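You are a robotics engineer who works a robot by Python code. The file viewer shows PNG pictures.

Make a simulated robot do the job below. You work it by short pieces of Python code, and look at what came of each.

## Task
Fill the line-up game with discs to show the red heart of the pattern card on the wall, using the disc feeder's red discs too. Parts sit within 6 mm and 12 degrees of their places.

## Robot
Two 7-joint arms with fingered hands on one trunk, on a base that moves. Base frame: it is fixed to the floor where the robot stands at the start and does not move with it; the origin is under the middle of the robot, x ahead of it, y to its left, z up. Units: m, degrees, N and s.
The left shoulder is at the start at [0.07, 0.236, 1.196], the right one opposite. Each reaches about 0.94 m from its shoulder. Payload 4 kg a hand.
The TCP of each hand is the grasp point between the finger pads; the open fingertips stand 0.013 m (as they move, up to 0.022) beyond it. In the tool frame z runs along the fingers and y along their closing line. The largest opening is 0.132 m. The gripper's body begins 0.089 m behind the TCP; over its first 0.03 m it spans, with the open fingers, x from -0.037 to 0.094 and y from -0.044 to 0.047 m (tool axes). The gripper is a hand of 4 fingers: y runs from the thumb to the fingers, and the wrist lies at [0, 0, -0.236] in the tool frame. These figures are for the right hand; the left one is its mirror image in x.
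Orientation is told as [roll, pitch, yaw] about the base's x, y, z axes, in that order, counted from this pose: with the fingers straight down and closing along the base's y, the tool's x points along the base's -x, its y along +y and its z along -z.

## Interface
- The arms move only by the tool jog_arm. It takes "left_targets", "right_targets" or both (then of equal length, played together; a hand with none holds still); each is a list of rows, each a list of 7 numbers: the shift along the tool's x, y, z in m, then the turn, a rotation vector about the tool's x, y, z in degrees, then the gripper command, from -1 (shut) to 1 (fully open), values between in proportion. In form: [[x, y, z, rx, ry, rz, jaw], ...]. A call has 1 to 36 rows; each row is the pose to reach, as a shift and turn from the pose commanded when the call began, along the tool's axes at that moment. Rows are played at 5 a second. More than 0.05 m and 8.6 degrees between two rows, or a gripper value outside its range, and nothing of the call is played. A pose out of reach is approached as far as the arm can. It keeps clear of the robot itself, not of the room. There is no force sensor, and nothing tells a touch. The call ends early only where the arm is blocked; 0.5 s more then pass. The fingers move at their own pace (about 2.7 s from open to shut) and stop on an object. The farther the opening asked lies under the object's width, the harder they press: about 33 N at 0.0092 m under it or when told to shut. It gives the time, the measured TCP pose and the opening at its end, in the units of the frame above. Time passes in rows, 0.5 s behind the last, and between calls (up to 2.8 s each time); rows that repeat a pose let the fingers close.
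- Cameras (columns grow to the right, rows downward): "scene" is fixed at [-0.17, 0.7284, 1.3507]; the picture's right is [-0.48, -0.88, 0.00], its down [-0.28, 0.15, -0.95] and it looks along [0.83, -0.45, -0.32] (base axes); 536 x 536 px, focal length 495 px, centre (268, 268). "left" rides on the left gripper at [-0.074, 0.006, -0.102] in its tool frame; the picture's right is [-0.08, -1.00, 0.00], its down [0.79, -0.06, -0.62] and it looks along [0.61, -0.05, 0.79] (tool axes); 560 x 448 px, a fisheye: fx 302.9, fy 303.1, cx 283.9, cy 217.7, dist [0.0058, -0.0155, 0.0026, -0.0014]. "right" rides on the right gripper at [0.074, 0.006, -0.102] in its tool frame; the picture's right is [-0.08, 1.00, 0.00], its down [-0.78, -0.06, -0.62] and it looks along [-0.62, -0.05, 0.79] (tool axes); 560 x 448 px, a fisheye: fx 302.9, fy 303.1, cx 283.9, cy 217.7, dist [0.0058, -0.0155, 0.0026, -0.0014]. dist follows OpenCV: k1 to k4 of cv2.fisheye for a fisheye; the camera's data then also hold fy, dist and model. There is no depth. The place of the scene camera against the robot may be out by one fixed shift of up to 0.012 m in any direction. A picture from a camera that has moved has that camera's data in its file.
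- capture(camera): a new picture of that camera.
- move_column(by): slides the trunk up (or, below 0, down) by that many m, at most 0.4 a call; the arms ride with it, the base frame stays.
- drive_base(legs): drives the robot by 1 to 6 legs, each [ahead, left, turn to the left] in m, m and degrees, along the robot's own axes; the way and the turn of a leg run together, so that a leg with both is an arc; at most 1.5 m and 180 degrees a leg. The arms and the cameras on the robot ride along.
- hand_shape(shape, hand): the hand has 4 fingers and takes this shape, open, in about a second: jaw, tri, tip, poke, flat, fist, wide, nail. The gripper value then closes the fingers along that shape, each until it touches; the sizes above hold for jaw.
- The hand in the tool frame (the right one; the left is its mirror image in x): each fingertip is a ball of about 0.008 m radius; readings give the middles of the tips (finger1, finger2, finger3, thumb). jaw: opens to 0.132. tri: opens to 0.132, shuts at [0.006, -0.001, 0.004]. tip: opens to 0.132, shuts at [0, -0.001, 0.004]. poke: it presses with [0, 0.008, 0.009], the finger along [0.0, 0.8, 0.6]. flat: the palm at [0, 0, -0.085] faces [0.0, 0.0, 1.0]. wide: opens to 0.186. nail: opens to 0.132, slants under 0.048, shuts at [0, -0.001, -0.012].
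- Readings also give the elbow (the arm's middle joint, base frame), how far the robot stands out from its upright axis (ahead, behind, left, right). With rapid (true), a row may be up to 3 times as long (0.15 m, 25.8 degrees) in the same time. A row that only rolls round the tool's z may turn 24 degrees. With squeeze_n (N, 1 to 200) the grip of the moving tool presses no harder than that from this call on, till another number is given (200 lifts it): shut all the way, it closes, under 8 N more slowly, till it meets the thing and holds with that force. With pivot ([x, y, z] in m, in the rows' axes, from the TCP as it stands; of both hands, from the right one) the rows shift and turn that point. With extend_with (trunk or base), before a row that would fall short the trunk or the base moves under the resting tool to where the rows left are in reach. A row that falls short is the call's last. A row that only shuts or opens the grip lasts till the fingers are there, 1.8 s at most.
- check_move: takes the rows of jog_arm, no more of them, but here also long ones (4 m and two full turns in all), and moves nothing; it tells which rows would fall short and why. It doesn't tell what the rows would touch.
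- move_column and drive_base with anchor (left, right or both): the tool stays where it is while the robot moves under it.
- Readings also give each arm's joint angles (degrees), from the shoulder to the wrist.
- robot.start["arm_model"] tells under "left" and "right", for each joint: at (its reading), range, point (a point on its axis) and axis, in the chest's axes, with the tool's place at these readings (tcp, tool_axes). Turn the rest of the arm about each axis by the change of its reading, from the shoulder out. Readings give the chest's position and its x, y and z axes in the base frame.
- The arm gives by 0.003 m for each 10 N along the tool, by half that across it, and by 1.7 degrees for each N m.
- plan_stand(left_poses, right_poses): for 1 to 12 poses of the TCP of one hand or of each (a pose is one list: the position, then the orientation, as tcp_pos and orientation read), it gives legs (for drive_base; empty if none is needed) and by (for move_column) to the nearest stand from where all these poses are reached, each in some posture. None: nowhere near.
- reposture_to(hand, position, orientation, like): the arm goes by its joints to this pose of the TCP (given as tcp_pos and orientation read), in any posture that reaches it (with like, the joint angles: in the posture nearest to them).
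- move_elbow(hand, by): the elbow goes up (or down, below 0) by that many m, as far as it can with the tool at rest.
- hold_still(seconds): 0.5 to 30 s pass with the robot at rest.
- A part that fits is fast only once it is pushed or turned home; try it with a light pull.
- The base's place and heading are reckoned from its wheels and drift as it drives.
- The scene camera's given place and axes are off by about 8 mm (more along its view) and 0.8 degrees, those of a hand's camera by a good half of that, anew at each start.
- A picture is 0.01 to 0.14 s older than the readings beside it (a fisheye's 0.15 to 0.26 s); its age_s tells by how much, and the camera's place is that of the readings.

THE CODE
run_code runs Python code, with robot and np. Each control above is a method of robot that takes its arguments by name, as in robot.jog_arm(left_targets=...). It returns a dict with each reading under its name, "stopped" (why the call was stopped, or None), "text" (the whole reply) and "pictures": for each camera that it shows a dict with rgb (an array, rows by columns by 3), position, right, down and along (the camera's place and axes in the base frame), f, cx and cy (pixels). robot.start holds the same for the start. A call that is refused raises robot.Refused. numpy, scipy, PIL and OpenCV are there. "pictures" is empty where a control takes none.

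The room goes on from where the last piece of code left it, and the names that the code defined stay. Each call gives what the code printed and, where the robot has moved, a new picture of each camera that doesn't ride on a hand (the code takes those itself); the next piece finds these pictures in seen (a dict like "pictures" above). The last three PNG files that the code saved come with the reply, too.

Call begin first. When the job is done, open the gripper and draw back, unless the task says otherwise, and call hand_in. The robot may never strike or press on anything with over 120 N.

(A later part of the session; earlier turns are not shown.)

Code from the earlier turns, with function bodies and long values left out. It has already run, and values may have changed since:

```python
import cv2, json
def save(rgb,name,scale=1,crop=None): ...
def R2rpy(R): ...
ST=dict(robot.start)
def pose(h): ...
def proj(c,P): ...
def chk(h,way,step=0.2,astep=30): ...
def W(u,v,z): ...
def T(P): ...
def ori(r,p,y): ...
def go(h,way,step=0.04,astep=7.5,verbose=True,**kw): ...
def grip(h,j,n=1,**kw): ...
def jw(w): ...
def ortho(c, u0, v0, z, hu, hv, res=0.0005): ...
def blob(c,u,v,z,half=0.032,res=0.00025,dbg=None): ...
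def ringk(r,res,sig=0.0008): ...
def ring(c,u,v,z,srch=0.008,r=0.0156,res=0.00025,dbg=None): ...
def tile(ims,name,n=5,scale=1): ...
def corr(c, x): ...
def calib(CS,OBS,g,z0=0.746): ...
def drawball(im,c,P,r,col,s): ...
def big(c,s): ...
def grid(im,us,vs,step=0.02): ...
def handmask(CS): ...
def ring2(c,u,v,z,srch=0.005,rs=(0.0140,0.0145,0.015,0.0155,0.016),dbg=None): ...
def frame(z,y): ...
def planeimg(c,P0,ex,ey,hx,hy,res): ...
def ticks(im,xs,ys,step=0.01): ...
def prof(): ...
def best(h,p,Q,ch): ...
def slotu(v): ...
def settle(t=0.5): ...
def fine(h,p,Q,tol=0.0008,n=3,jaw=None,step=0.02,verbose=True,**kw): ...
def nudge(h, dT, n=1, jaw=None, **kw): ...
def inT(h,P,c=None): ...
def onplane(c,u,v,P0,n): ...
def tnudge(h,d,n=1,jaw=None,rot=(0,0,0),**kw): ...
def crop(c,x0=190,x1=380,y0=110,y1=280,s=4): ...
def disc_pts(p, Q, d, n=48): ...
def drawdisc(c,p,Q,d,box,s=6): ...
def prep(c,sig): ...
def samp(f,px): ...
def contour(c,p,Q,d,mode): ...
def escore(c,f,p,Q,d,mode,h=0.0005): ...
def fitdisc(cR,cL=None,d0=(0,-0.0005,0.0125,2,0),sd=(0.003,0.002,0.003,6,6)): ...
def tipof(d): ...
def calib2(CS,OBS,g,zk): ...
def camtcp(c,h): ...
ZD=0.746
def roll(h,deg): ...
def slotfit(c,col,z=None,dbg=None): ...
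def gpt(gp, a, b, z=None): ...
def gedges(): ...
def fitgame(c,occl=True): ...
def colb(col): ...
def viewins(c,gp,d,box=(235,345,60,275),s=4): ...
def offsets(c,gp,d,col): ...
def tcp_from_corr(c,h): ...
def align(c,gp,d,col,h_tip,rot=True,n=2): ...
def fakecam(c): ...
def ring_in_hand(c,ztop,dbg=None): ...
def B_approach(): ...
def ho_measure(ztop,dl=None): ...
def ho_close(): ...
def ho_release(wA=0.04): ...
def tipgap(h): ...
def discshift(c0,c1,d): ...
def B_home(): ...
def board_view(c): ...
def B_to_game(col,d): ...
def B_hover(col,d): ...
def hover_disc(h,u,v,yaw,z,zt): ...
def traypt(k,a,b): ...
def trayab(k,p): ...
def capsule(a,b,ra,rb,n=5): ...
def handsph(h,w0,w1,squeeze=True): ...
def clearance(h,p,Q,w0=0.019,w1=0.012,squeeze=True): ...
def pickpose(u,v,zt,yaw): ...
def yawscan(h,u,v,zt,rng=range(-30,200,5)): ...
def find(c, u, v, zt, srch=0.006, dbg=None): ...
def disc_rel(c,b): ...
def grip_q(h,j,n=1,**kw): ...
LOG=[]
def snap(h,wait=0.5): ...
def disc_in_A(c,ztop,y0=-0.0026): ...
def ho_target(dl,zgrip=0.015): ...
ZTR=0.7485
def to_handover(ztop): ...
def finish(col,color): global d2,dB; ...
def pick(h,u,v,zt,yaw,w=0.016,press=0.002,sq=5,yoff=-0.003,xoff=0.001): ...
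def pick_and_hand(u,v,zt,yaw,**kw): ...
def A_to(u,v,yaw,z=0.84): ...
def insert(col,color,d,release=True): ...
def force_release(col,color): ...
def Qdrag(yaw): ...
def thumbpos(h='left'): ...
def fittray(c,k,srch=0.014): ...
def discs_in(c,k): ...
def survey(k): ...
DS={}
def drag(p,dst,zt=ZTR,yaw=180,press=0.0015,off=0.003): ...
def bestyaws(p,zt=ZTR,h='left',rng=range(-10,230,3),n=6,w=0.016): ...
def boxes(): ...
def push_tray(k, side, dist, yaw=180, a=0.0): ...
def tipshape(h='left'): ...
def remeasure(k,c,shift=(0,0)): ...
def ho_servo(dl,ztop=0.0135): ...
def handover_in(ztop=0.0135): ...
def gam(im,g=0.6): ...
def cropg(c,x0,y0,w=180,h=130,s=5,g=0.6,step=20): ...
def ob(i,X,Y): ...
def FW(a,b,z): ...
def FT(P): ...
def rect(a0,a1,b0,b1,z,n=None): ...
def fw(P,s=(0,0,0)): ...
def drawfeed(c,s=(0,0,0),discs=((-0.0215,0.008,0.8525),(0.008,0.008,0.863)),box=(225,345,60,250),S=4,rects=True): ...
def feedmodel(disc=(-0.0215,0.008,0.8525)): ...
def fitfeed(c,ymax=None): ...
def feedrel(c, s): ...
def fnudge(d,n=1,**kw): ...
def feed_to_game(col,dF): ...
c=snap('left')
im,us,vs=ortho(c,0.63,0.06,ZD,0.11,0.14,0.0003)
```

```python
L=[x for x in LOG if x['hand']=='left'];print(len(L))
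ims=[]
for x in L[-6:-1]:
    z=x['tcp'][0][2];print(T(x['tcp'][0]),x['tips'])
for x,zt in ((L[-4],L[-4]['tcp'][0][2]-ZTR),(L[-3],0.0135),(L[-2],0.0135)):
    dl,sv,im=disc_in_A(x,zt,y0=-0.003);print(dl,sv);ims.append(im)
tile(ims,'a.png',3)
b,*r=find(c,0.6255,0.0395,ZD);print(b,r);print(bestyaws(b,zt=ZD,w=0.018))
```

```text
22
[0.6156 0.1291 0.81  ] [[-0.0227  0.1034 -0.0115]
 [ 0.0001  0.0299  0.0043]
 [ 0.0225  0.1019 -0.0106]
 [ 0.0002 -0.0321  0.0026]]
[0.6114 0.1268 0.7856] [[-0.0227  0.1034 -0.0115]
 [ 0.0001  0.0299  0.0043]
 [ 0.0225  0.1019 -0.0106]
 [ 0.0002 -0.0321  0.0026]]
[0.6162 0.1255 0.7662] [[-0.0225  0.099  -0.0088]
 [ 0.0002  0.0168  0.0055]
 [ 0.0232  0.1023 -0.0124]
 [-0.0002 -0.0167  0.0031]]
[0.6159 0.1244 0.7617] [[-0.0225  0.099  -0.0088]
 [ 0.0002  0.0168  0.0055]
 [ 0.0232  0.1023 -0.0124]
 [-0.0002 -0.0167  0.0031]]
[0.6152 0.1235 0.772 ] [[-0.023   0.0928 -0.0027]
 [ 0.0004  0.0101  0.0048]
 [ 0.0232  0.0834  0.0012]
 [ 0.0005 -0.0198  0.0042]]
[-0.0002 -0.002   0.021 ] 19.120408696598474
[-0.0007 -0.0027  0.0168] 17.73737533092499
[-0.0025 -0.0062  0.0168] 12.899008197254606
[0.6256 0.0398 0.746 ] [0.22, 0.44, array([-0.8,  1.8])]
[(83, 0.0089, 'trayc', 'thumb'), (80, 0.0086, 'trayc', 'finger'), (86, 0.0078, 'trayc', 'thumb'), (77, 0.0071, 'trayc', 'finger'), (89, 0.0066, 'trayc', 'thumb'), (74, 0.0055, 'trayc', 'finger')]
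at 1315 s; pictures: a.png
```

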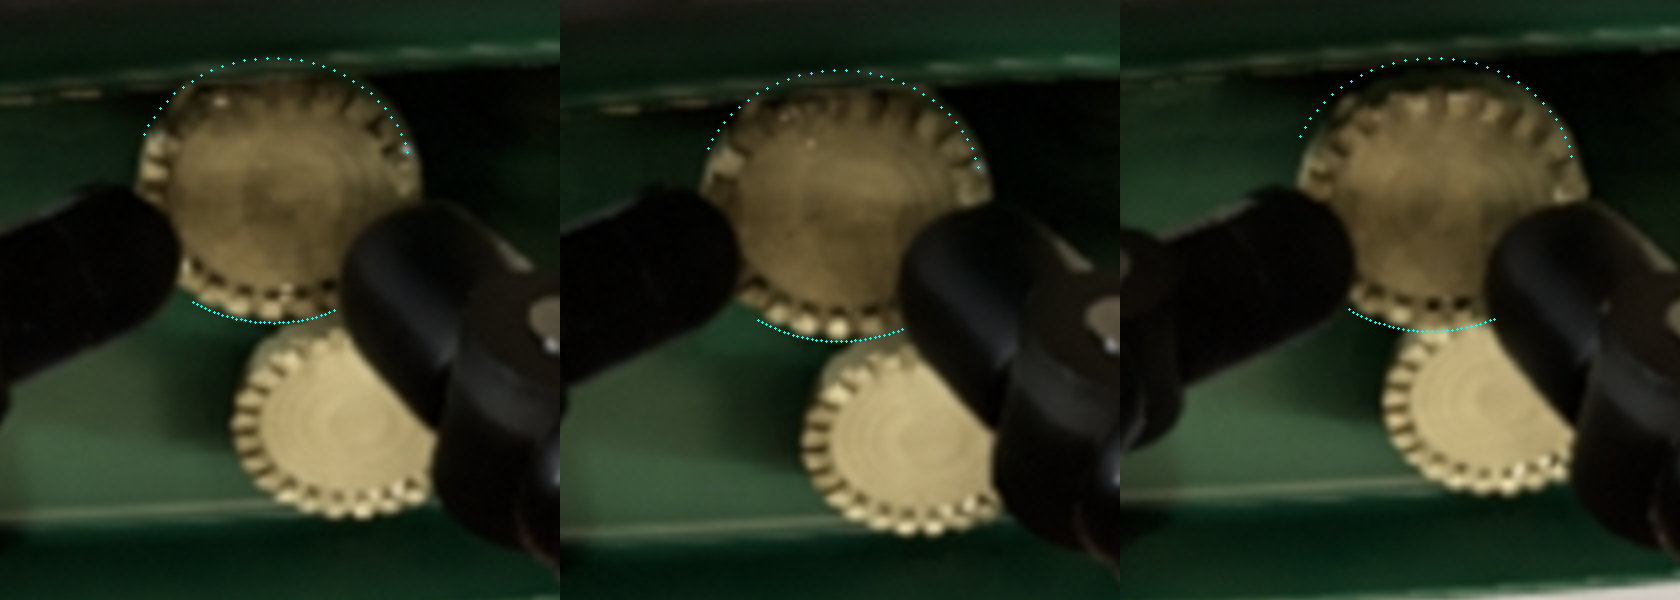

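```python
ims=[]
for x in L:
    t=np.array(x['tips']);g=t[1,1]-t[3,1]
    if 0.026<g<0.0325:
        dl,sv,im=disc_in_A(x,0.0135,y0=-0.004);print(T(x['tcp'][0]),round(g,4),t[1],t[3],dl,round(sv,1));ims.append(im)
tile(ims,'a.png',4,0.7)
```

```text
[ 0.6982 -0.0228  0.7738] 0.0314 [0.     0.0159 0.005 ] [ 0.0001 -0.0155  0.0037] [ 0.0003 -0.003   0.0168] 49.7
[ 0.6611 -0.108   0.8908] 0.0314 [0.     0.0159 0.005 ] [ 0.0001 -0.0155  0.0037] [ 0.0008 -0.003   0.0168] 41.6
[ 0.6611 -0.1082  0.8908] 0.0314 [0.     0.0159 0.005 ] [ 0.0001 -0.0155  0.0037] [ 0.0008 -0.0032  0.0168] 41.6
[ 0.6612 -0.1079  0.8907] 0.0314 [0.     0.0159 0.005 ] [ 0.0001 -0.0155  0.0037] [ 0.0005 -0.0032  0.0168] 42.6
[ 0.6611 -0.108   0.8908] 0.0314 [0.     0.0159 0.005 ] [ 0.0001 -0.0155  0.0037] [ 0.0005 -0.0032  0.0168] 41.3
[ 0.6612 -0.1079  0.8908] 0.0314 [0.     0.0159 0.005 ] [ 0.0001 -0.0155  0.0037] [ 0.0003 -0.0035  0.0168] 32.0
[ 0.6612 -0.1079  0.8908] 0.0314 [0.     0.0159 0.005 ] [ 0.0001 -0.0155  0.0037] [ 0.0003 -0.0035  0.0168] 31.2
[ 0.6613 -0.108   0.8907] 0.0295 [0.0002 0.014  0.0046] [ 0.0001 -0.0155  0.0037] [ 0.0008 -0.0035  0.0168] 24.8
[0.6152 0.1235 0.772 ] 0.0299 [0.0004 0.0101 0.0048] [ 0.0005 -0.0198  0.0042] [-0.0025 -0.0062  0.0168] 13.4
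at 1315 s; pictures: a.png
```

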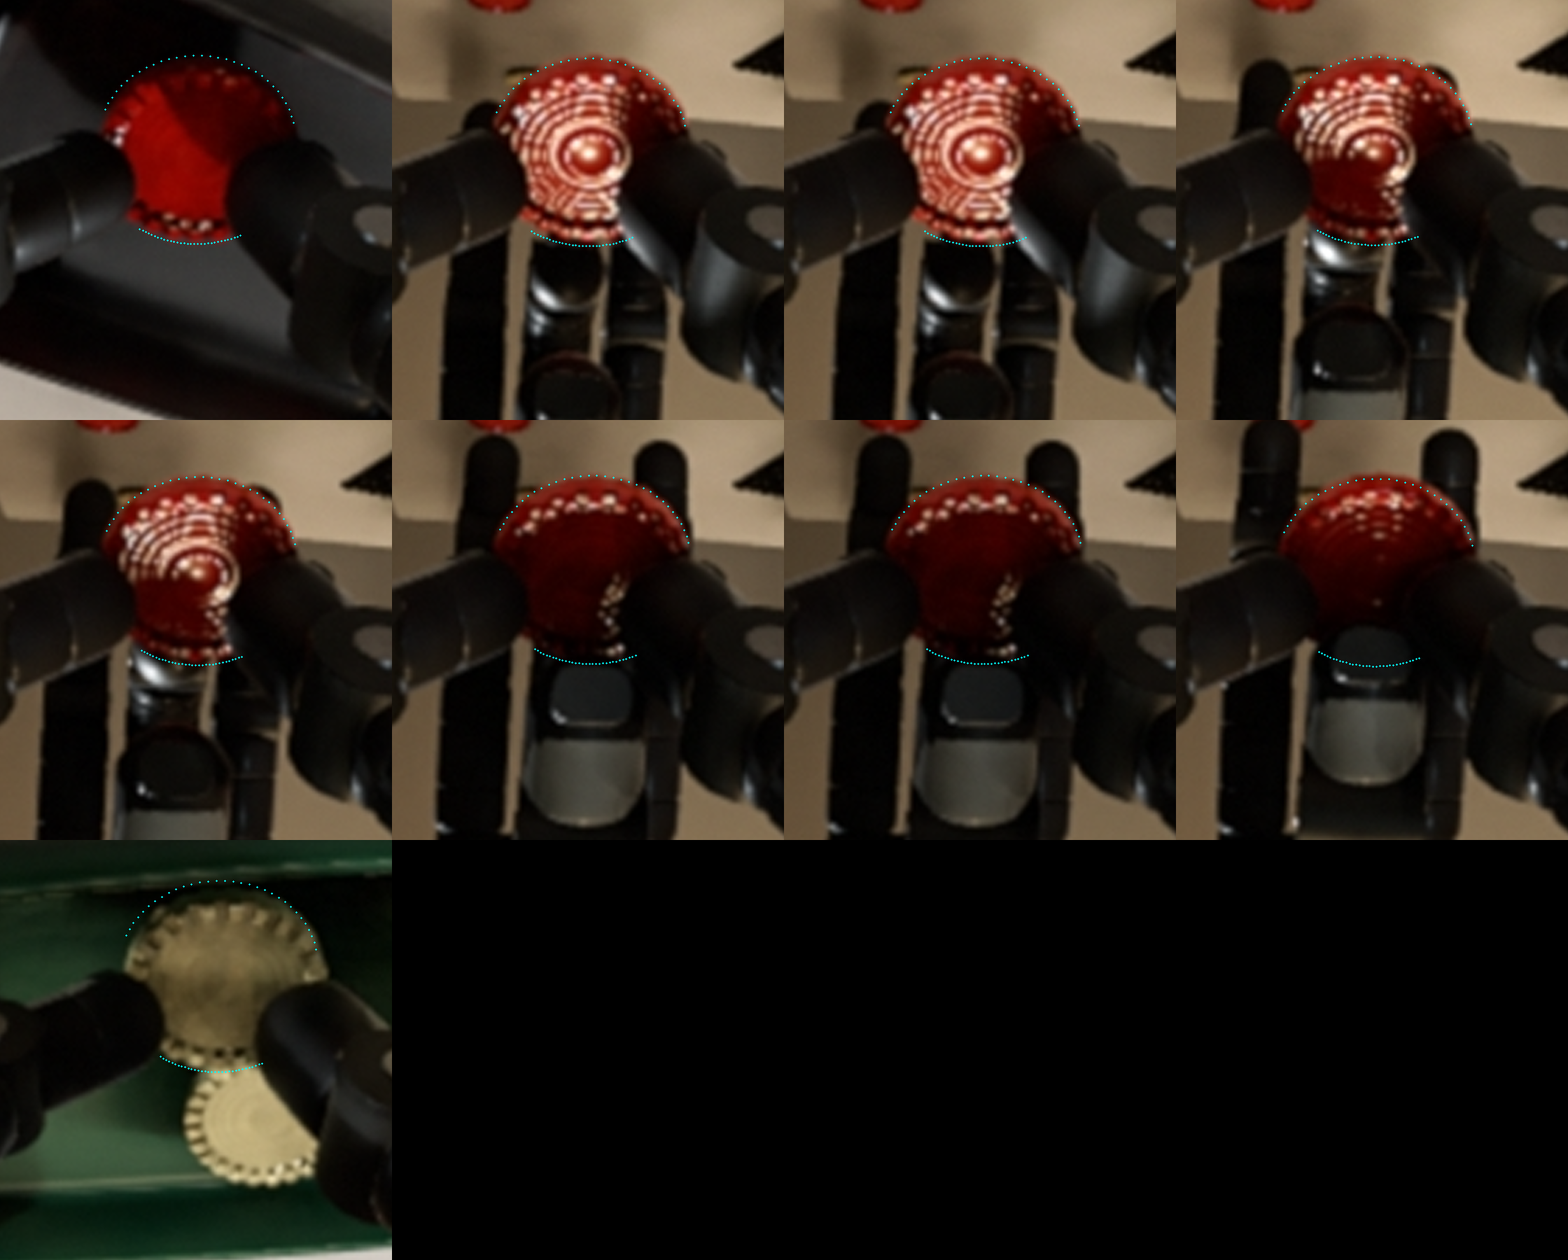

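```python
def pick_above(h,u,v,zt,yaw,w=0.019,yoff=-0.003,xoff=0.001,sq=5,check=True):
    Q=ori(0,0,yaw);dbg=[]
    if check: cl=clearance(h,*pickpose(u,v,zt,yaw),w0=w);print('clearance',cl);assert cl[0]>0.0015
    assert go(h,[(W(u,v,zt+0.06),Q,jw(0.044))],verbose=False,squeeze_n=sq)
    c=snap(h);b,*r=find(c,u,v,zt,srch=0.008);print('far',b,r)
    go(h,[(W(b[0],b[1],zt+0.036)-Q[:,1]*yoff,Q)],verbose=False)
    c=snap(h);b,*r=find(c,b[0],b[1],zt,srch=0.004,dbg=dbg);d=disc_rel(c,b);print('near',b,r,'in tool',d)
    grip_q(h,jw(w),n=3)
    z0=(c['tcp'][0][2]+pose(h)[0][2])/2
    tnudge(h,[d[0]-xoff,d[1]-yoff,z0-(zt+0.0138)-0.004],n=3)
    ca=snap(h);z1=(ca['tcp'][0][2]+pose(h)[0][2])/2
    dl,sv,im=disc_in_A(ca,z1-zt,y0=yoff);print('above',dl,round(sv,1),'z',round(z1,4),'w',ST[h+'_width'],ST[h+'_fingertips'][1::2])
    return dl,z1,np.hstack([cv2.resize(dbg[0],(600,600)),im])
def seat(h,y0=-0.004):
    c=snap(h);t=np.array(ST[h+'_fingertips']);dl,sv,im=disc_in_A(c,0.0135,y0=y0)
    print('seat',dl,round(sv,1),'gap',round(t[1,1]-t[3,1],4),'finger rel',round(t[1,1]-dl[1],4),'thumb rel',round(t[3,1]-dl[1],4));return dl,im
def pick_down(h,dl,z1,zt,press=0.002,yoff=-0.003,xoff=0.001,sq=5):
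    tnudge(h,[np.clip(dl[0]-xoff,-.002,.002)*0.8,np.clip(dl[1]-yoff,-.003,.003),0])
    tnudge(h,[0,0,z1-(zt+0.0138)+press],n=3)
    c0=snap(h);d0,sv,im0=disc_in_A(c0,0.0138,y0=yoff);print('down z',round(pose(h)[0][2],4),round(c0['tcp'][0][2],4),'w',ST[h+'_width'],d0)
    grip_q(h,-1,n=2,squeeze_n=sq);settle();print('closed',tipgap(h))
    tnudge(h,[0,0,-0.008-press],n=4)
    d1,im1=seat(h);settle(2.0);d2,im2=seat(h)
    return np.hstack([im0,im1,im2])
dl,z1,im=pick_above('left',0.6256,0.0398,ZD,83);save(im,'a.png')
```

```text
clearance (0.0089, 'trayc', 'thumb')
far [0.6275 0.0404 0.746 ] [0.26, 0.45, array([0.4, 1.2])]
near [0.6259 0.039  0.746 ] [0.26, 0.44, array([ 0. , -0.2])] in tool [ 0.0009 -0.0019  0.0348]
above [ 0.002  -0.0035  0.0211] 12.6 z 0.7639 w 0.0201 [[0.0004, 0.0178, 0.0049], [0.0003, -0.0178, 0.0031]]
at 1321 s; pictures: scene, a.png
```

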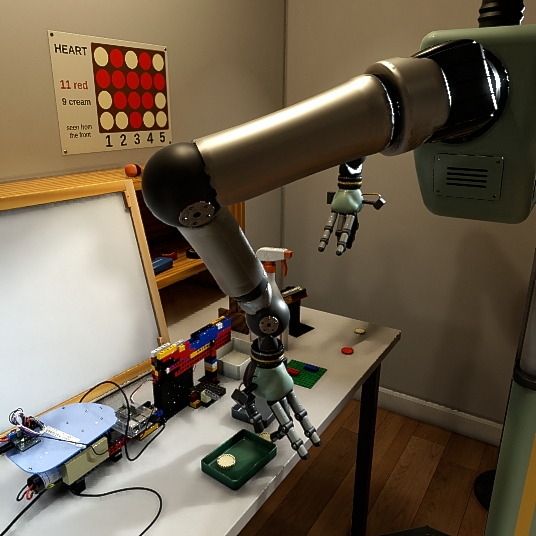

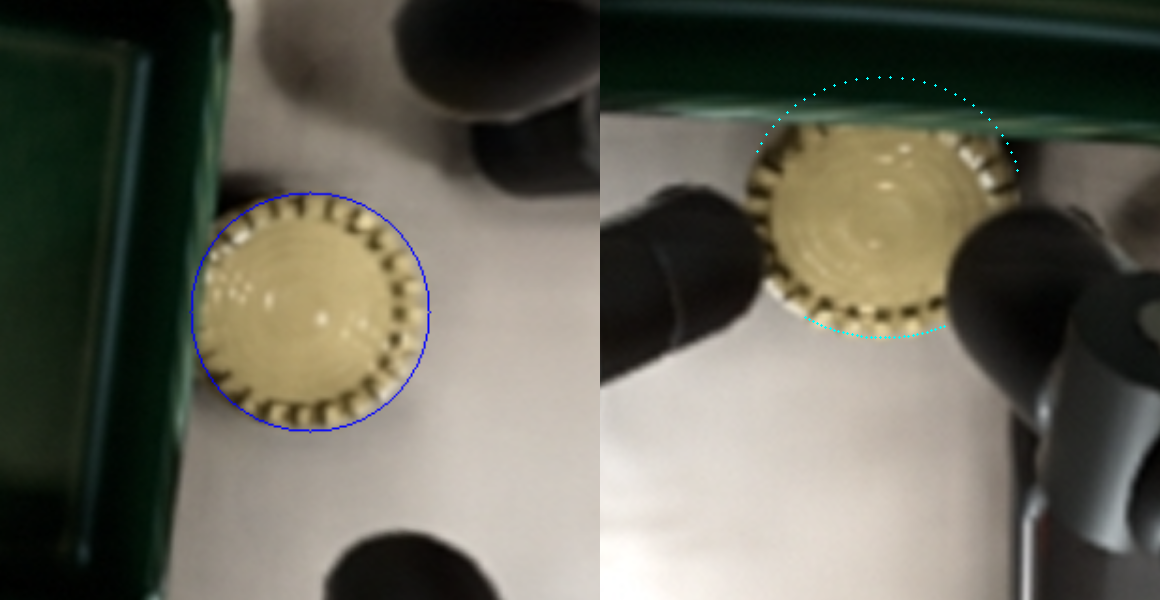

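```python
im=pick_down('left',dl,z1,ZD);save(im,'a.png')
```

```text
down z 0.7582 0.7598 w 0.0172 [ 0.001  -0.0025  0.017 ]
closed 0.030100000000000002
seat [ 0.0005 -0.003   0.0168] 15.5 gap 0.0301 finger rel 0.0178 thumb rel -0.0123
seat [ 0.0005 -0.0032  0.0168] 15.2 gap 0.0301 finger rel 0.018 thumb rel -0.0121
at 1329 s; pictures: scene, a.png
```

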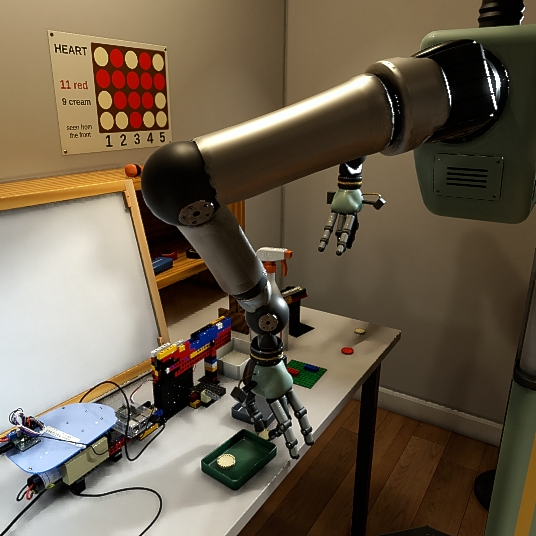

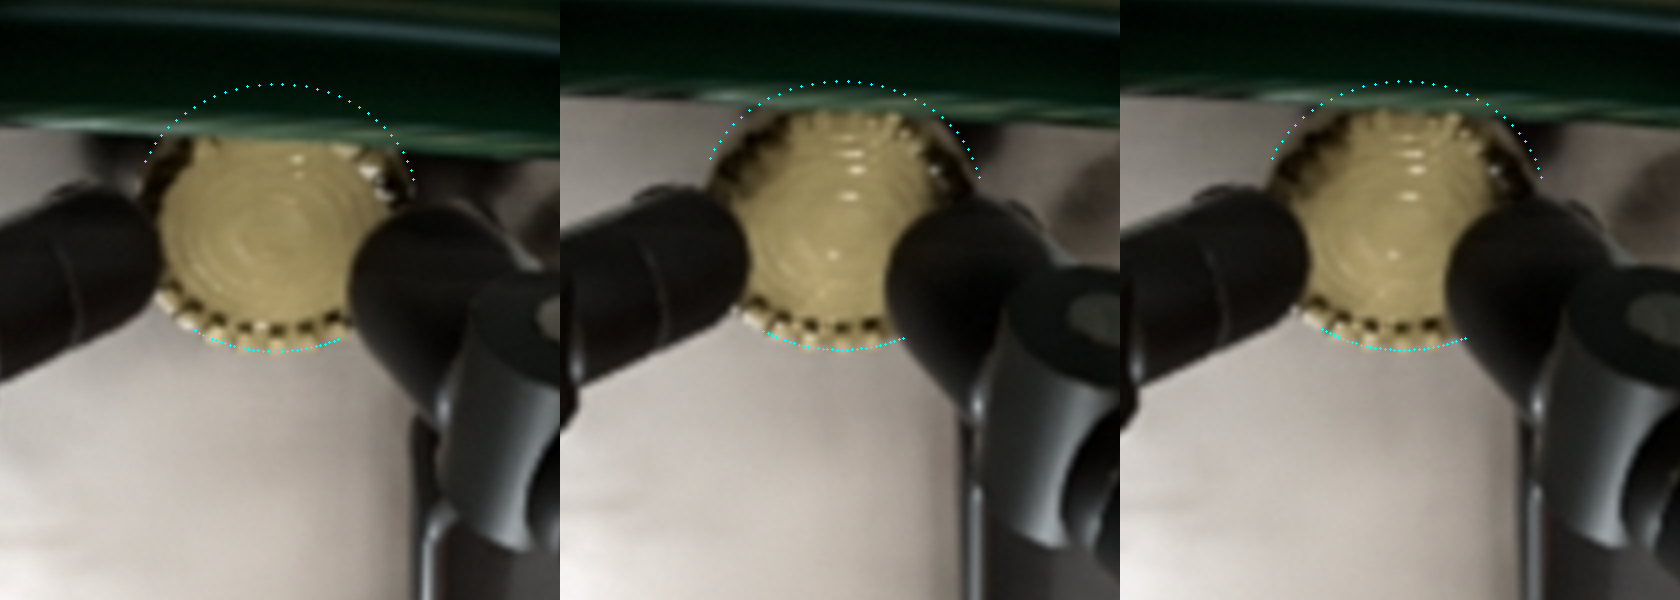

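```python
def hand_over():
    im1,im3=handover_in();im4=ho_close();print(tipgap('right'))
    tile([im1,im4],'b.png',2,0.65)
nudge('left',[0,-0.003,0.004],n=2);nudge('left',[0,-0.002,0.022],n=5)
dl,im=seat('left');assert abs(dl[0]-0.0005)<0.002 and tipgap('left')>0.028
hand_over()
```

```text
seat [ 0.0008 -0.0027  0.0168] 13.9 gap 0.0301 finger rel 0.0175 thumb rel -0.0126
left T [ 0.6589 -0.1065  0.891 ] [ 0.3 44.8 90.1] err [-1.1  1.6 -0.8] 0.3 w 0.0125 q [  65   62 -111  117  -22    4  -48] t 1335.4
right T [ 0.6589 -0.1524  0.9123] [-44.9  -0.2 179.9] err [-1.1 -0.5  0.5] 0.2 w 0.0182 q [  74   35 -119  116  -16  -10 -119] t 1341.7
in A [ 0.0025 -0.0023  0.0168] pred in B [ 0.0023 -0.0008  0.0446] fit [ 0.0039 -0.0012  0.0453 -0.8339  0.6124] 48
in A [ 0.0025 -0.0023  0.0168] pred in B [ 0.0023 -0.0009  0.0445] fit [ 0.0038 -0.0017  0.0454 -0.5562  0.2941] 43
in A [ 0.0025 -0.0023  0.0168] pred in B [-0.0017  0.0023  0.0284] fit [-0.0007  0.0002  0.0288 -0.8645  0.3252] 48
in A [ 0.0025 -0.0023  0.0168] pred in B [-0.0018  0.003   0.027 ] fit [-0.0001  0.001   0.0274 -0.7966  0.3895] 45
in A [ 0.0025 -0.0023  0.0168] pred in B [-0.0018  0.003   0.027 ] fit [-0.0001  0.001   0.0275 -0.5836  0.6608] 46
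in A [ 0.0025 -0.0023  0.0168] pred in B [0.0016 0.0039 0.013 ] fit [ 0.0023  0.0027  0.0135 -1.36    0.5841] 50
in A [ 0.0025 -0.0023  0.0168] pred in B [0.001  0.0027 0.0145] fit [ 0.001   0.0015  0.0147 -0.848   0.5017] 50
grip -1 0.0035 [[0.0227, 0.0839, 0.0007], [0.0002, 0.0077, 0.0052], [-0.0231, 0.0783, 0.0039], [0.0005, -0.0121, 0.0025]] None
B width 0.0035 A width 0.0126
0.019799999999999998
at 1351 s; pictures: scene, b.png
```

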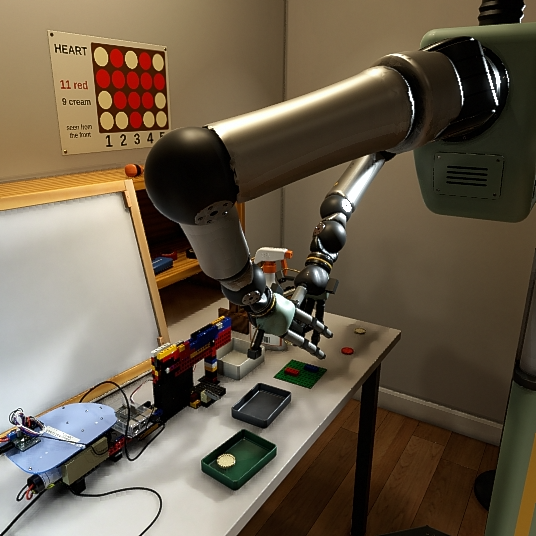

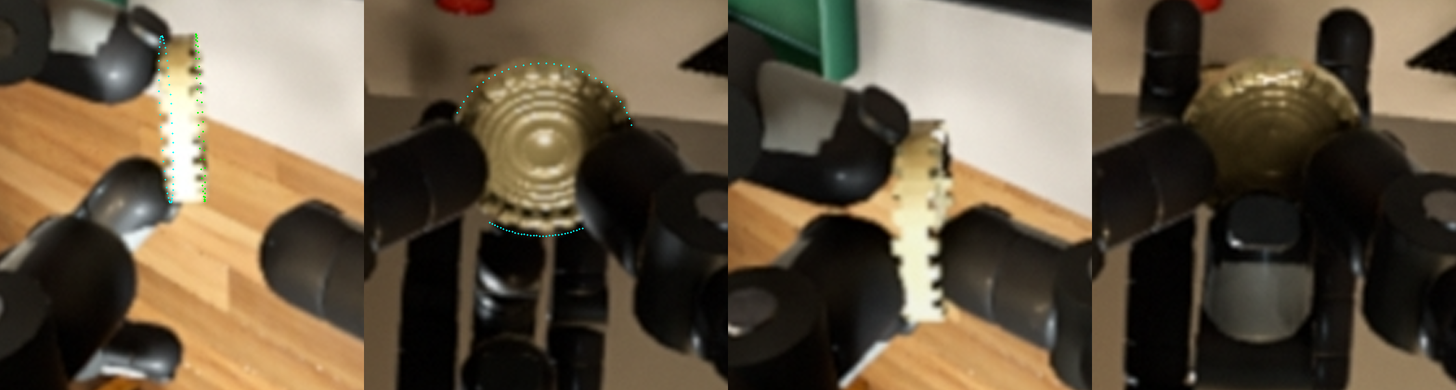

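```python
ok=finish(5,'c')
```

```text
grip -0.394 0.0404 [[-0.022, 0.1027, -0.0124], [0.0001, 0.0277, 0.005], [0.0229, 0.1022, -0.0124], [0.0003, -0.0304, 0.0045]] None
held [ 0.0006 -0.0002  0.015   1.2321  0.1724] 62 [0.0013 0.001 ] 0.0036
refit [ 0.0004 -0.0013  0.0152  7.4657  0.0421] 50 tip [ 0.0004 -0.0033  0.031 ]
right T [ 0.95   -0.4969  0.9705] [ -0.1   0.  -91.1] err [ 1.1 -0.9 -2.5] 0.1 w 0.0033 q [  97   26 -124   61  -65   20  128] t 1366.2
hover [ 0.9494 -0.4227 -1.0353] [-1.6 -0.1 13.1] [-7.6 -0.1]
above [-0.2 -0.7  4. ] [-0.3 -0.1]
tip in [-0.9 -0.5 -4.4] (0.88, 0.0, 0.0)
in [-0.3  0.5 -9.3] [-0.3 -0. ] shift (0.77, -2.0, 0.0)
NOT RELEASED
{1: ['c', 'c', 'r'], 2: ['c', 'r', 'r'], 3: ['r', 'r', 'r'], 4: ['c', 'r', 'r'], 5: ['c', 'c', 'r']}
at 1372 s; pictures: scene, b.png, c.png
```

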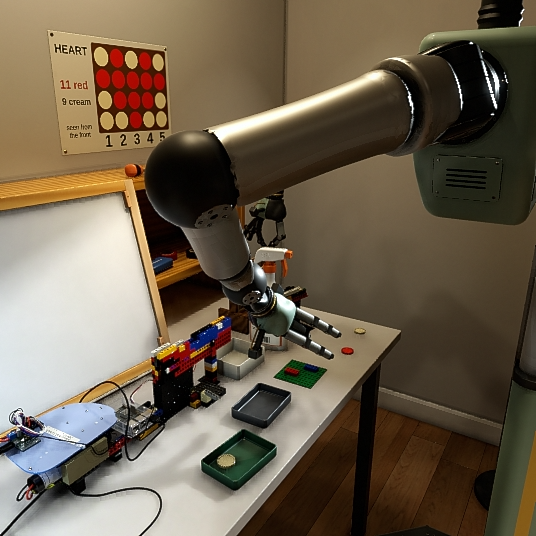

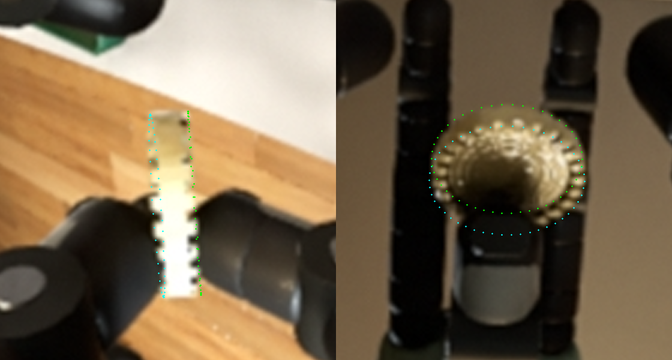

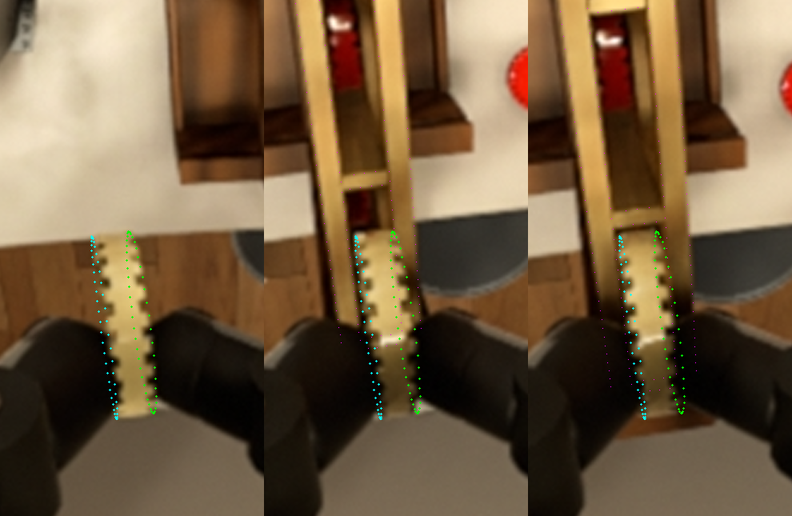

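```python
ca=snap('right')
grip('right',jw(0.009),n=3)
cb=snap('right');print(tipgap('right'))
tile([gam(crop(x,235,345,80,275,4),0.8) for x in (ca,cb)],'a.png',2)
```

```text
grip -0.864 0.0095 [[0.0233, 0.1023, -0.0115], [0.0003, 0.0121, 0.0064], [-0.0229, 0.1023, -0.0125], [0.0004, -0.0147, 0.0034]] None
0.026799999999999997
at 1375 s; pictures: scene, a.png
```

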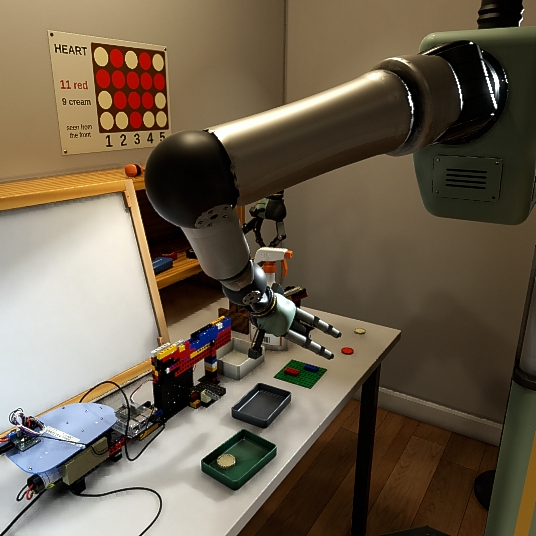

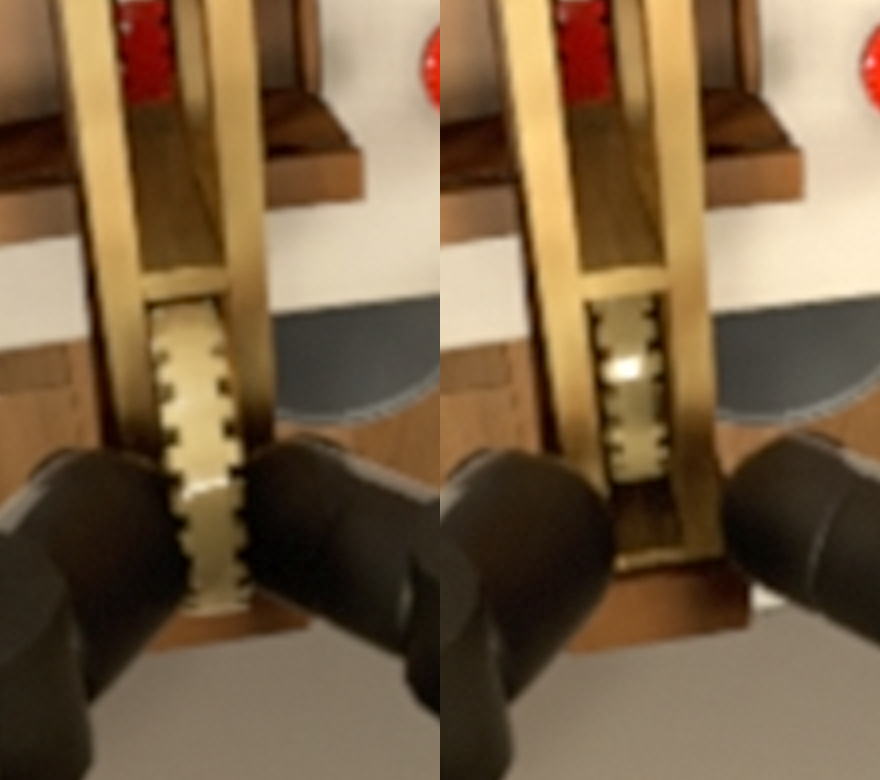

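```python
force_release(5,'c')
for yaw in (45,70,90,110):
    for uv in ((0.629,-0.370),(0.646,-0.5)):
        print(yaw,uv,clearance('left',*pickpose(*uv,ZD,yaw)))
        r=robot.plan_stand(left_poses=[[*map(float,pickpose(*uv,ZD,yaw)[0]),*map(float,R2rpy(ori(0,0,yaw)))]]);print(r['text'][:200])
```

```text
grip -0.727 0.0166 [[0.0235, 0.1017, -0.01], [-0.0001, 0.017, 0.0059], [-0.0231, 0.101, -0.01], [0.0001, -0.0196, 0.0044]] None
{1: ['c', 'c', 'r'], 2: ['c', 'r', 'r'], 3: ['r', 'r', 'r'], 4: ['c', 'r', 'r'], 5: ['c', 'c', 'r', 'c']}
45 (0.629, -0.37) (0.0511, 'bottle', 'cam')
legs: [[0.0, -0.075, 0.0]]
by: 0.0
45 (0.646, -0.5) (0.0423, 'feeder', 'cam')
legs: [[0.0, -0.075, 0.0], [0.0, 0.0, -15.0]]
by: -0.1
70 (0.629, -0.37) (0.0854, 'bottle', 'cam')
legs: [[0.0, -0.075, 0.0]]
by: 0.0
70 (0.646, -0.5) (0.0784, 'feeder', 'body')
legs: [[0.0, -0.075, 0.0], [0.0, 0.0, -15.0]]
by: -0.1
90 (0.629, -0.37) (0.0842, 'bottle', 'thumb')
legs: [[0.0, -0.075, 0.0]]
by: 0.0
90 (0.646, -0.5) (0.07, 'feeder', 'thumb')
legs: [[0.0, -0.075, 0.0], [0.0, 0.0, -15.0]]
by: -0.1
110 (0.629, -0.37) (0.0794, 'bottle', 'thumb')
legs: [[0.0, -0.075, 0.0]]
by: 0.0
110 (0.646, -0.5) (0.0653, 'feeder', 'thumb')
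legs: [[0.0, -0.075, 0.0], [0.0, 0.0, -15.0]]
by: -0.1
at 1381 s; pictures: scene, c.png
```

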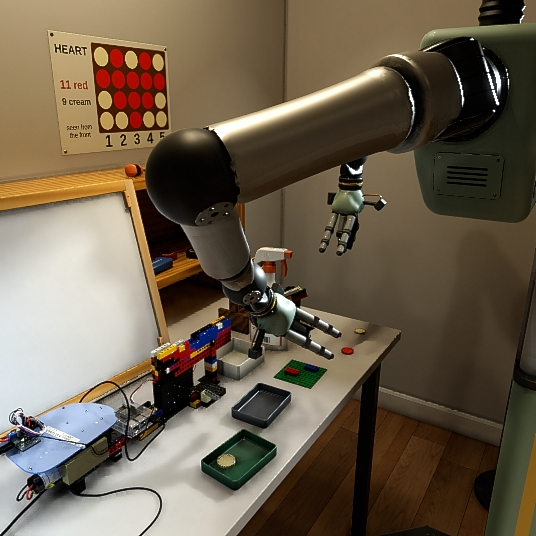

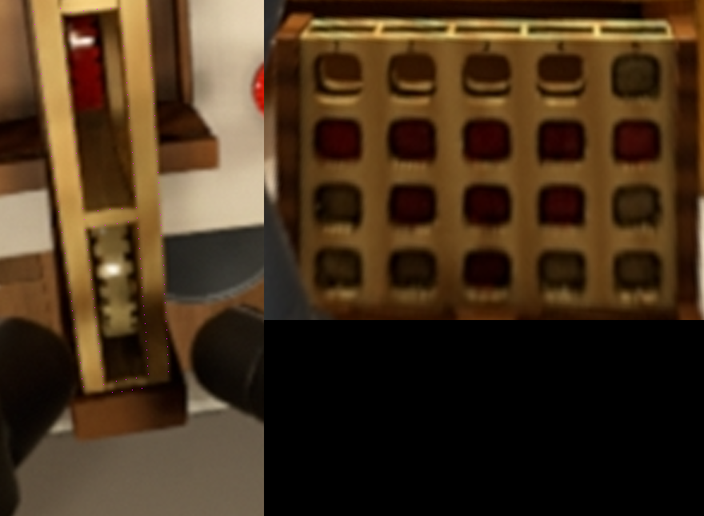

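```python
go('left',[(W(0.655,-0.03,0.88),ori(0,0,90),jw(0.044)),(W(0.63,0.13,0.88),ori(0,0,90))])
SP=(0.612,-0.125)
for h in('left','right'): print(h,bestyaws([*SP],zt=ZD,h=h,w=0.024,rng=range(0,130,10),n=8))
chk('right',[(W(0.629,-0.37,0.82),ori(0,0,80)),(W(0.629,-0.37,0.76),None),(W(0.62,-0.30,0.80),None),(W(*SP,0.79),ori(0,0,80)),(W(*SP,0.76),None)])
```

```text
left T [0.6306 0.1328 0.8811] [-0.1  0.4 90.2] err [0.6 2.8 1.1] 0.5 w 0.044 q [  84   72 -120  125  -60  -21  -42] t 1384.0
left [(70, 0.0196, 'plate', 'thumb'), (80, 0.0176, 'trayr', 'thumb'), (60, 0.0169, 'plate', 'thumb'), (50, 0.0148, 'plate', 'thumb'), (20, 0.0137, 'plate', 'thumb'), (40, 0.0135, 'plate', 'thumb'), (90, 0.0133, 'trayr', 'thumb'), (10, 0.0132, 'trayr', 'idle')]
right [(70, 0.0196, 'plate', 'thumb'), (80, 0.0176, 'trayr', 'thumb'), (60, 0.0169, 'plate', 'thumb'), (50, 0.0148, 'plate', 'thumb'), (20, 0.0137, 'plate', 'thumb'), (40, 0.0135, 'plate', 'thumb'), (90, 0.0133, 'trayr', 'thumb'), (10, 0.0132, 'trayr', 'idle')]
every row is in reach
right fingertips at the last pose, as now bent (base frame): [[0.507, 0.141, 0.769], [0.578, 0.192, 0.753], [0.491, 0.185, 0.769], [0.612, 0.204, 0.755]]
at 1384 s; pictures: scene
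```

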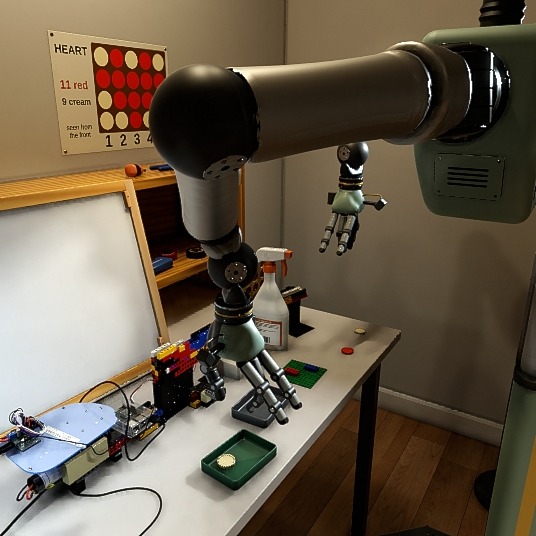

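```python
def tipsfit(c,show=True):
    # fit the inner outline of the two tip balls (centre x,y in the tool frame, radius)
    p,Q=c['tcp'];t=np.array(c['tips']);f=prep(c,0.7);out=[];im=big(c,4)
    for k,sg in((1,-1),(3,1)):
        def outline(x):
            C=p+Q@np.array([x[0],x[1],t[k,2]]);dv=C-np.array(c['position']);D=np.linalg.norm(dv);dv/=D
            e1=Q[:,1]*sg;e1=e1-dv*(e1@dv);e1/=np.linalg.norm(e1);e2=np.cross(dv,e1);a=np.radians(np.linspace(-75,75,30))
            Nn=np.outer(np.cos(a),e1)+np.outer(np.sin(a),e2);return C+Nn*x[2],Nn
        def sc(x):
            P,Nn=outline(x);return np.clip((samp(f,proj(c,P+Nn*0.0006))-samp(f,proj(c,P-Nn*0.0006))).mean(1),0,0.3).mean()
        x=max(([a,t[k,1]+b,r] for a in np.arange(-.003,.0031,.0005) for b in np.arange(-.004,.0041,.0004) for r in (0.0075,0.008,0.0085,0.009,0.0095,0.01)),key=sc)
        out.append((np.round(x,4),round(x[1]-t[k,1],4)))
        for q in np.round((proj(c,outline(x)[0])+.5)*4-.5).astype(int): cv2.circle(im,tuple(map(int,q)),1,(0,255,255),-1)
    print(c['hand'],out);return im[130*4:280*4,195*4:375*4]
go('right',[(W(0.66,-0.42,0.92),ori(0,0,40),jw(0.019)),(W(0.629,-0.37,0.83),ori(0,0,75))],squeeze_n=5)
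cr=snap('right')
grip_q('left',jw(0.019),n=2);go('left',[(W(0.70,0.13,0.86),ori(0,0,90))]);cl_=snap('left')
La=[x for x in LOG if x['hand']=='left' and abs(x['tips'][1][1]-0.0178)<0.0003][0]
tile([tipsfit(cr),tipsfit(cl_),tipsfit(La)],'a.png',3,0.8)
```

```text
right T [ 0.6306 -0.3716  0.8296] [-0.  -0.1 74.8] err [ 1.6 -1.6 -0.4] 0.2 w 0.0163 q [  80   33 -125  118  -56  -26    4] t 1387.1
left T [0.7024 0.1292 0.8585] [ 0.1 -0.1 89.6] err [ 2.4 -0.8 -1.5] 0.4 w 0.0191 q [  84   62 -120  111  -58  -15  -44] t 1391.1
right [(array([-0.0015,  0.0174,  0.0075]), np.float64(0.0004)), (array([-0.002 , -0.0192,  0.01  ]), np.float64(0.0004))]
left [(array([-0.0005,  0.0166,  0.0075]), np.float64(-0.0012)), (array([ 0.001 , -0.0209,  0.01  ]), np.float64(-0.0024))]
left [(array([-0.0005,  0.0182,  0.0085]), np.float64(0.0004)), (array([-0.0005, -0.0186,  0.009 ]), np.float64(-0.0008))]
at 1392 s; pictures: scene, a.png
```

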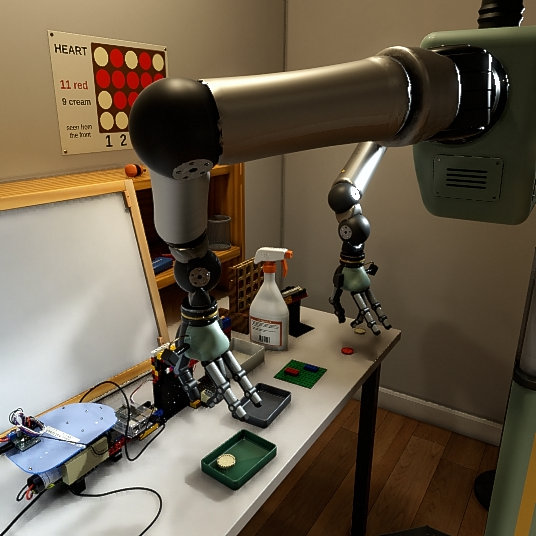

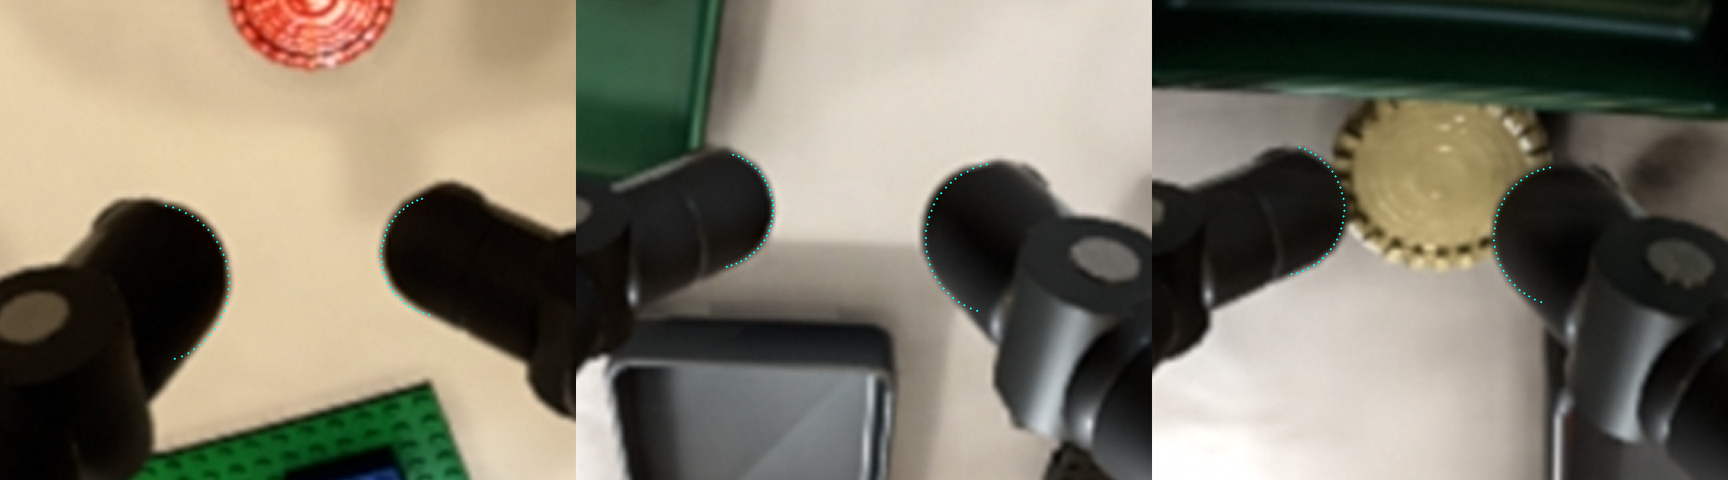

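```python
go('left',[(W(0.63,0.15,0.88),ori(0,0,90),jw(0.044))],verbose=False)
RK=dict(yoff=-0.0022,xoff=-0.0022)
dl,z1,im=pick_above('right',0.629,-0.370,ZD,75,w=0.02,**RK);save(im,'a.png')
```

```text
clearance (0.0891, 'feeder', 'thumb')
far [ 0.63  -0.372  0.746] [0.41, 0.43, array([-0.5, -1.3])]
near [ 0.6304 -0.3727  0.746 ] [0.42, 0.48, array([-0.6, -1.4])] in tool [ 0.0015 -0.0001  0.0363]
above [-0.0032 -0.0027  0.0192] 31.5 z 0.7619 w 0.0201 [[0.0001, 0.0185, 0.0051], [0.0001, -0.0196, 0.0035]]
at 1398 s; pictures: scene, a.png
```

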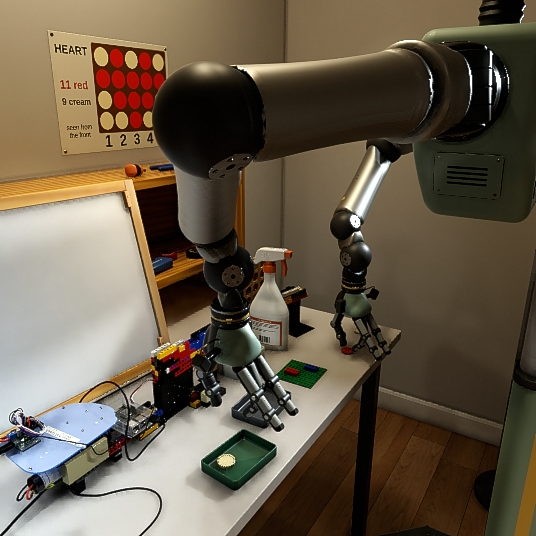

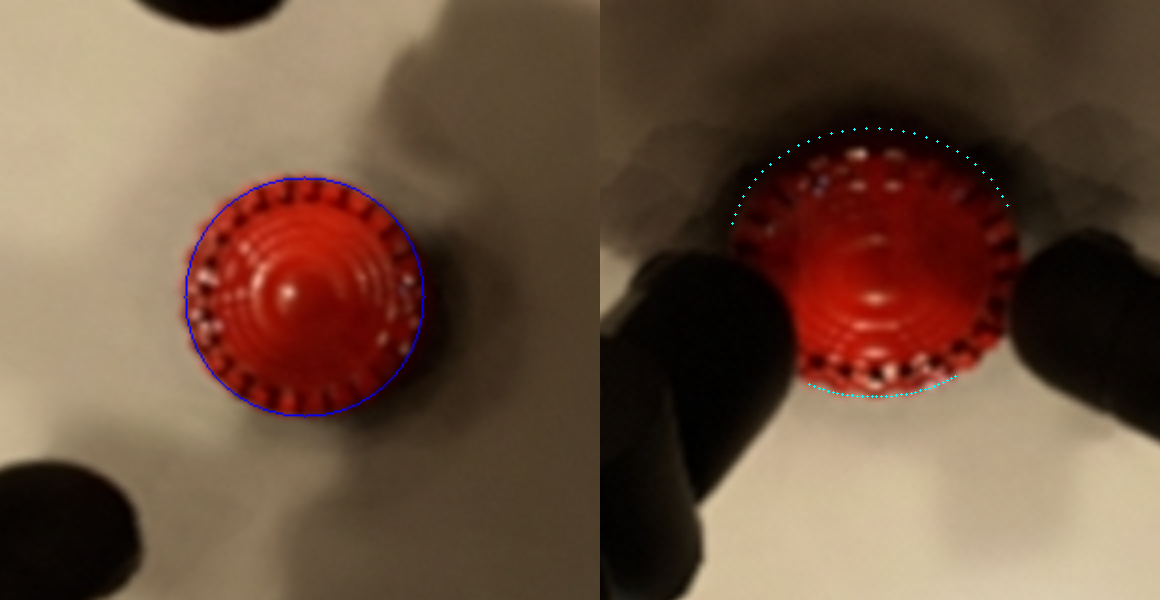

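```python
im=pick_down('right',dl,z1,ZD,**RK);save(im,'a.png')
```

```text
down z 0.7593 0.759 w 0.0201 [-0.003  -0.0027  0.017 ]
closed 0.0305
seat [-0.003  -0.0022  0.0168] 31.4 gap 0.0305 finger rel 0.016 thumb rel -0.0145
seat [-0.003  -0.0022  0.0168] 30.5 gap 0.0305 finger rel 0.016 thumb rel -0.0145
at 1406 s; pictures: scene, a.png
```

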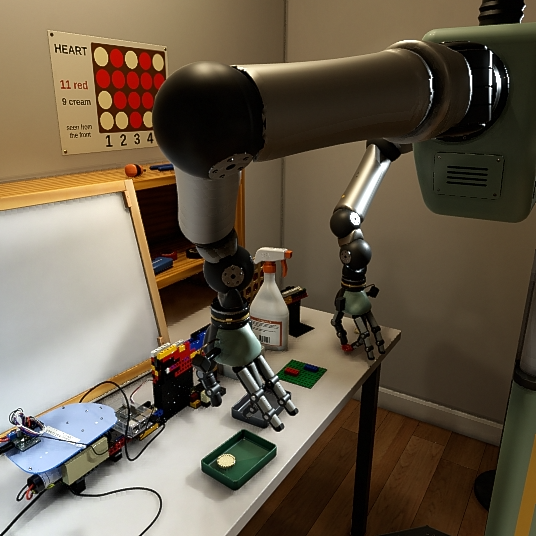

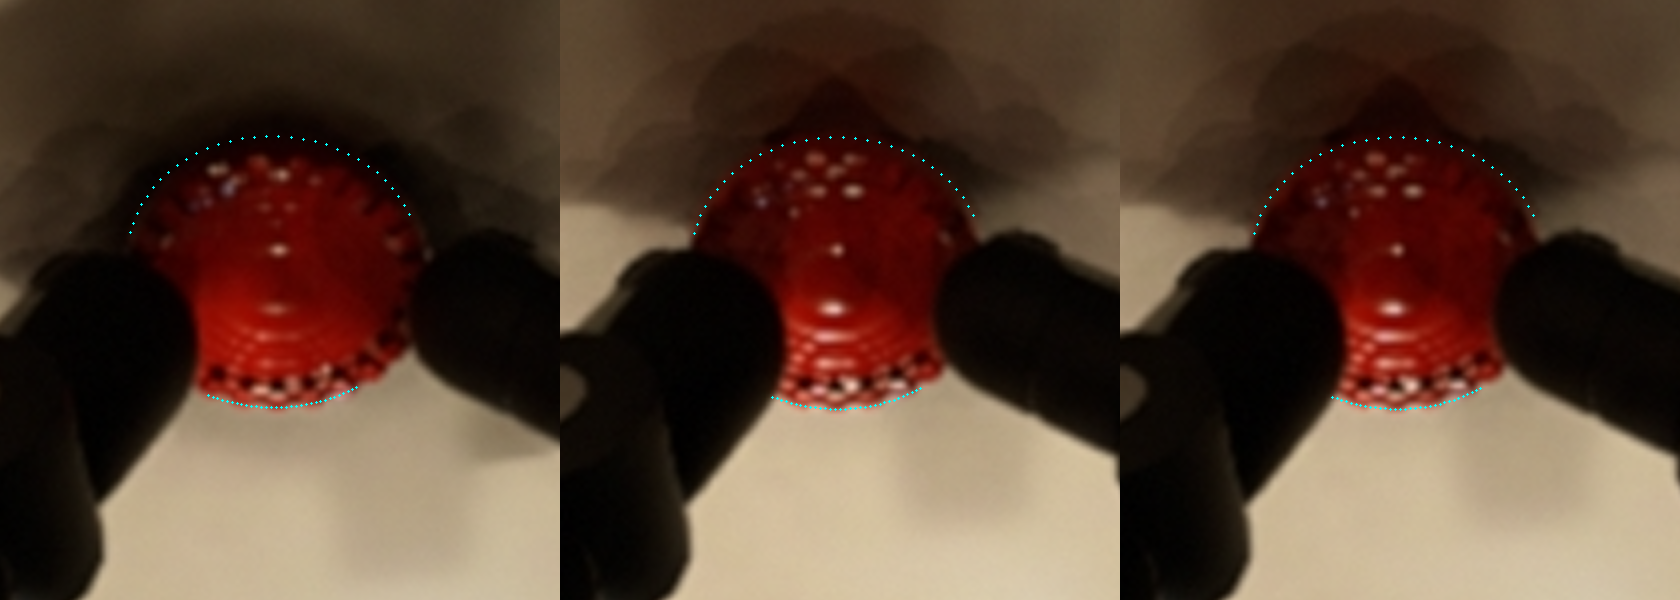

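```python
def put_down(h,u,v,yaw,zt=ZD):
    Q=ori(0,0,yaw)
    go(h,[(W(u,v,zt+0.0138+0.006),Q)],step=0.008,verbose=False);settle()
    c=snap(h,0);z=(c['tcp'][0][2]+pose(h)[0][2])/2;g=tipgap(h)
    tnudge(h,[0,0,z-(zt+0.0138)+0.0003],n=3);print('put',T(pose(h)[0]),g,tipgap(h))
    grip_q(h,jw(0.024),n=2)
    tnudge(h,[0,0,-0.012],n=3);tnudge(h,[0,0,-0.04],n=2)
    c=snap(h);dbg=[];b,*r=find(c,u,v,zt,srch=0.008,dbg=dbg);print('lies at',b,r);return b,dbg[0]
go('right',[(W(0.63,-0.372,0.785),None),(W(0.615,-0.28,0.785),None),(W(0.612,-0.16,0.785),ori(0,0,70)),(W(*SP,0.78),None)],step=0.015)
assert tipgap('right')>0.028
b,im=put_down('right',*SP,70);save(im,'a.png')
go('right',[(W(0.62,-0.2,0.90),None),(W(0.64,-0.40,0.98),ori(0,0,40)),(W(0.68,-0.45,1.0),ori(0,0,0))])
```

```text
right T [ 0.6108 -0.1243  0.7765] [-0.1  0.1 70. ] err [-1.2  0.7 -3.5] 0.1 w 0.0135 q [  63   -6 -115   85  -66  -25   21] t 1411.1
put [ 0.6126 -0.1256  0.76  ] 0.0305 0.0305
lies at [ 0.6173 -0.1251  0.746 ] [0.47, 0.3, array([-0.3, -1.6])]
right T [ 0.6774 -0.4489  0.9989] [ 0.1  0.1 -0.4] err [-2.6  1.1 -1.1] 0.4 w 0.0245 q [  98   53 -113  130  -74   -7   75] t 1420.5
at 1420 s; pictures: scene, a.png
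```

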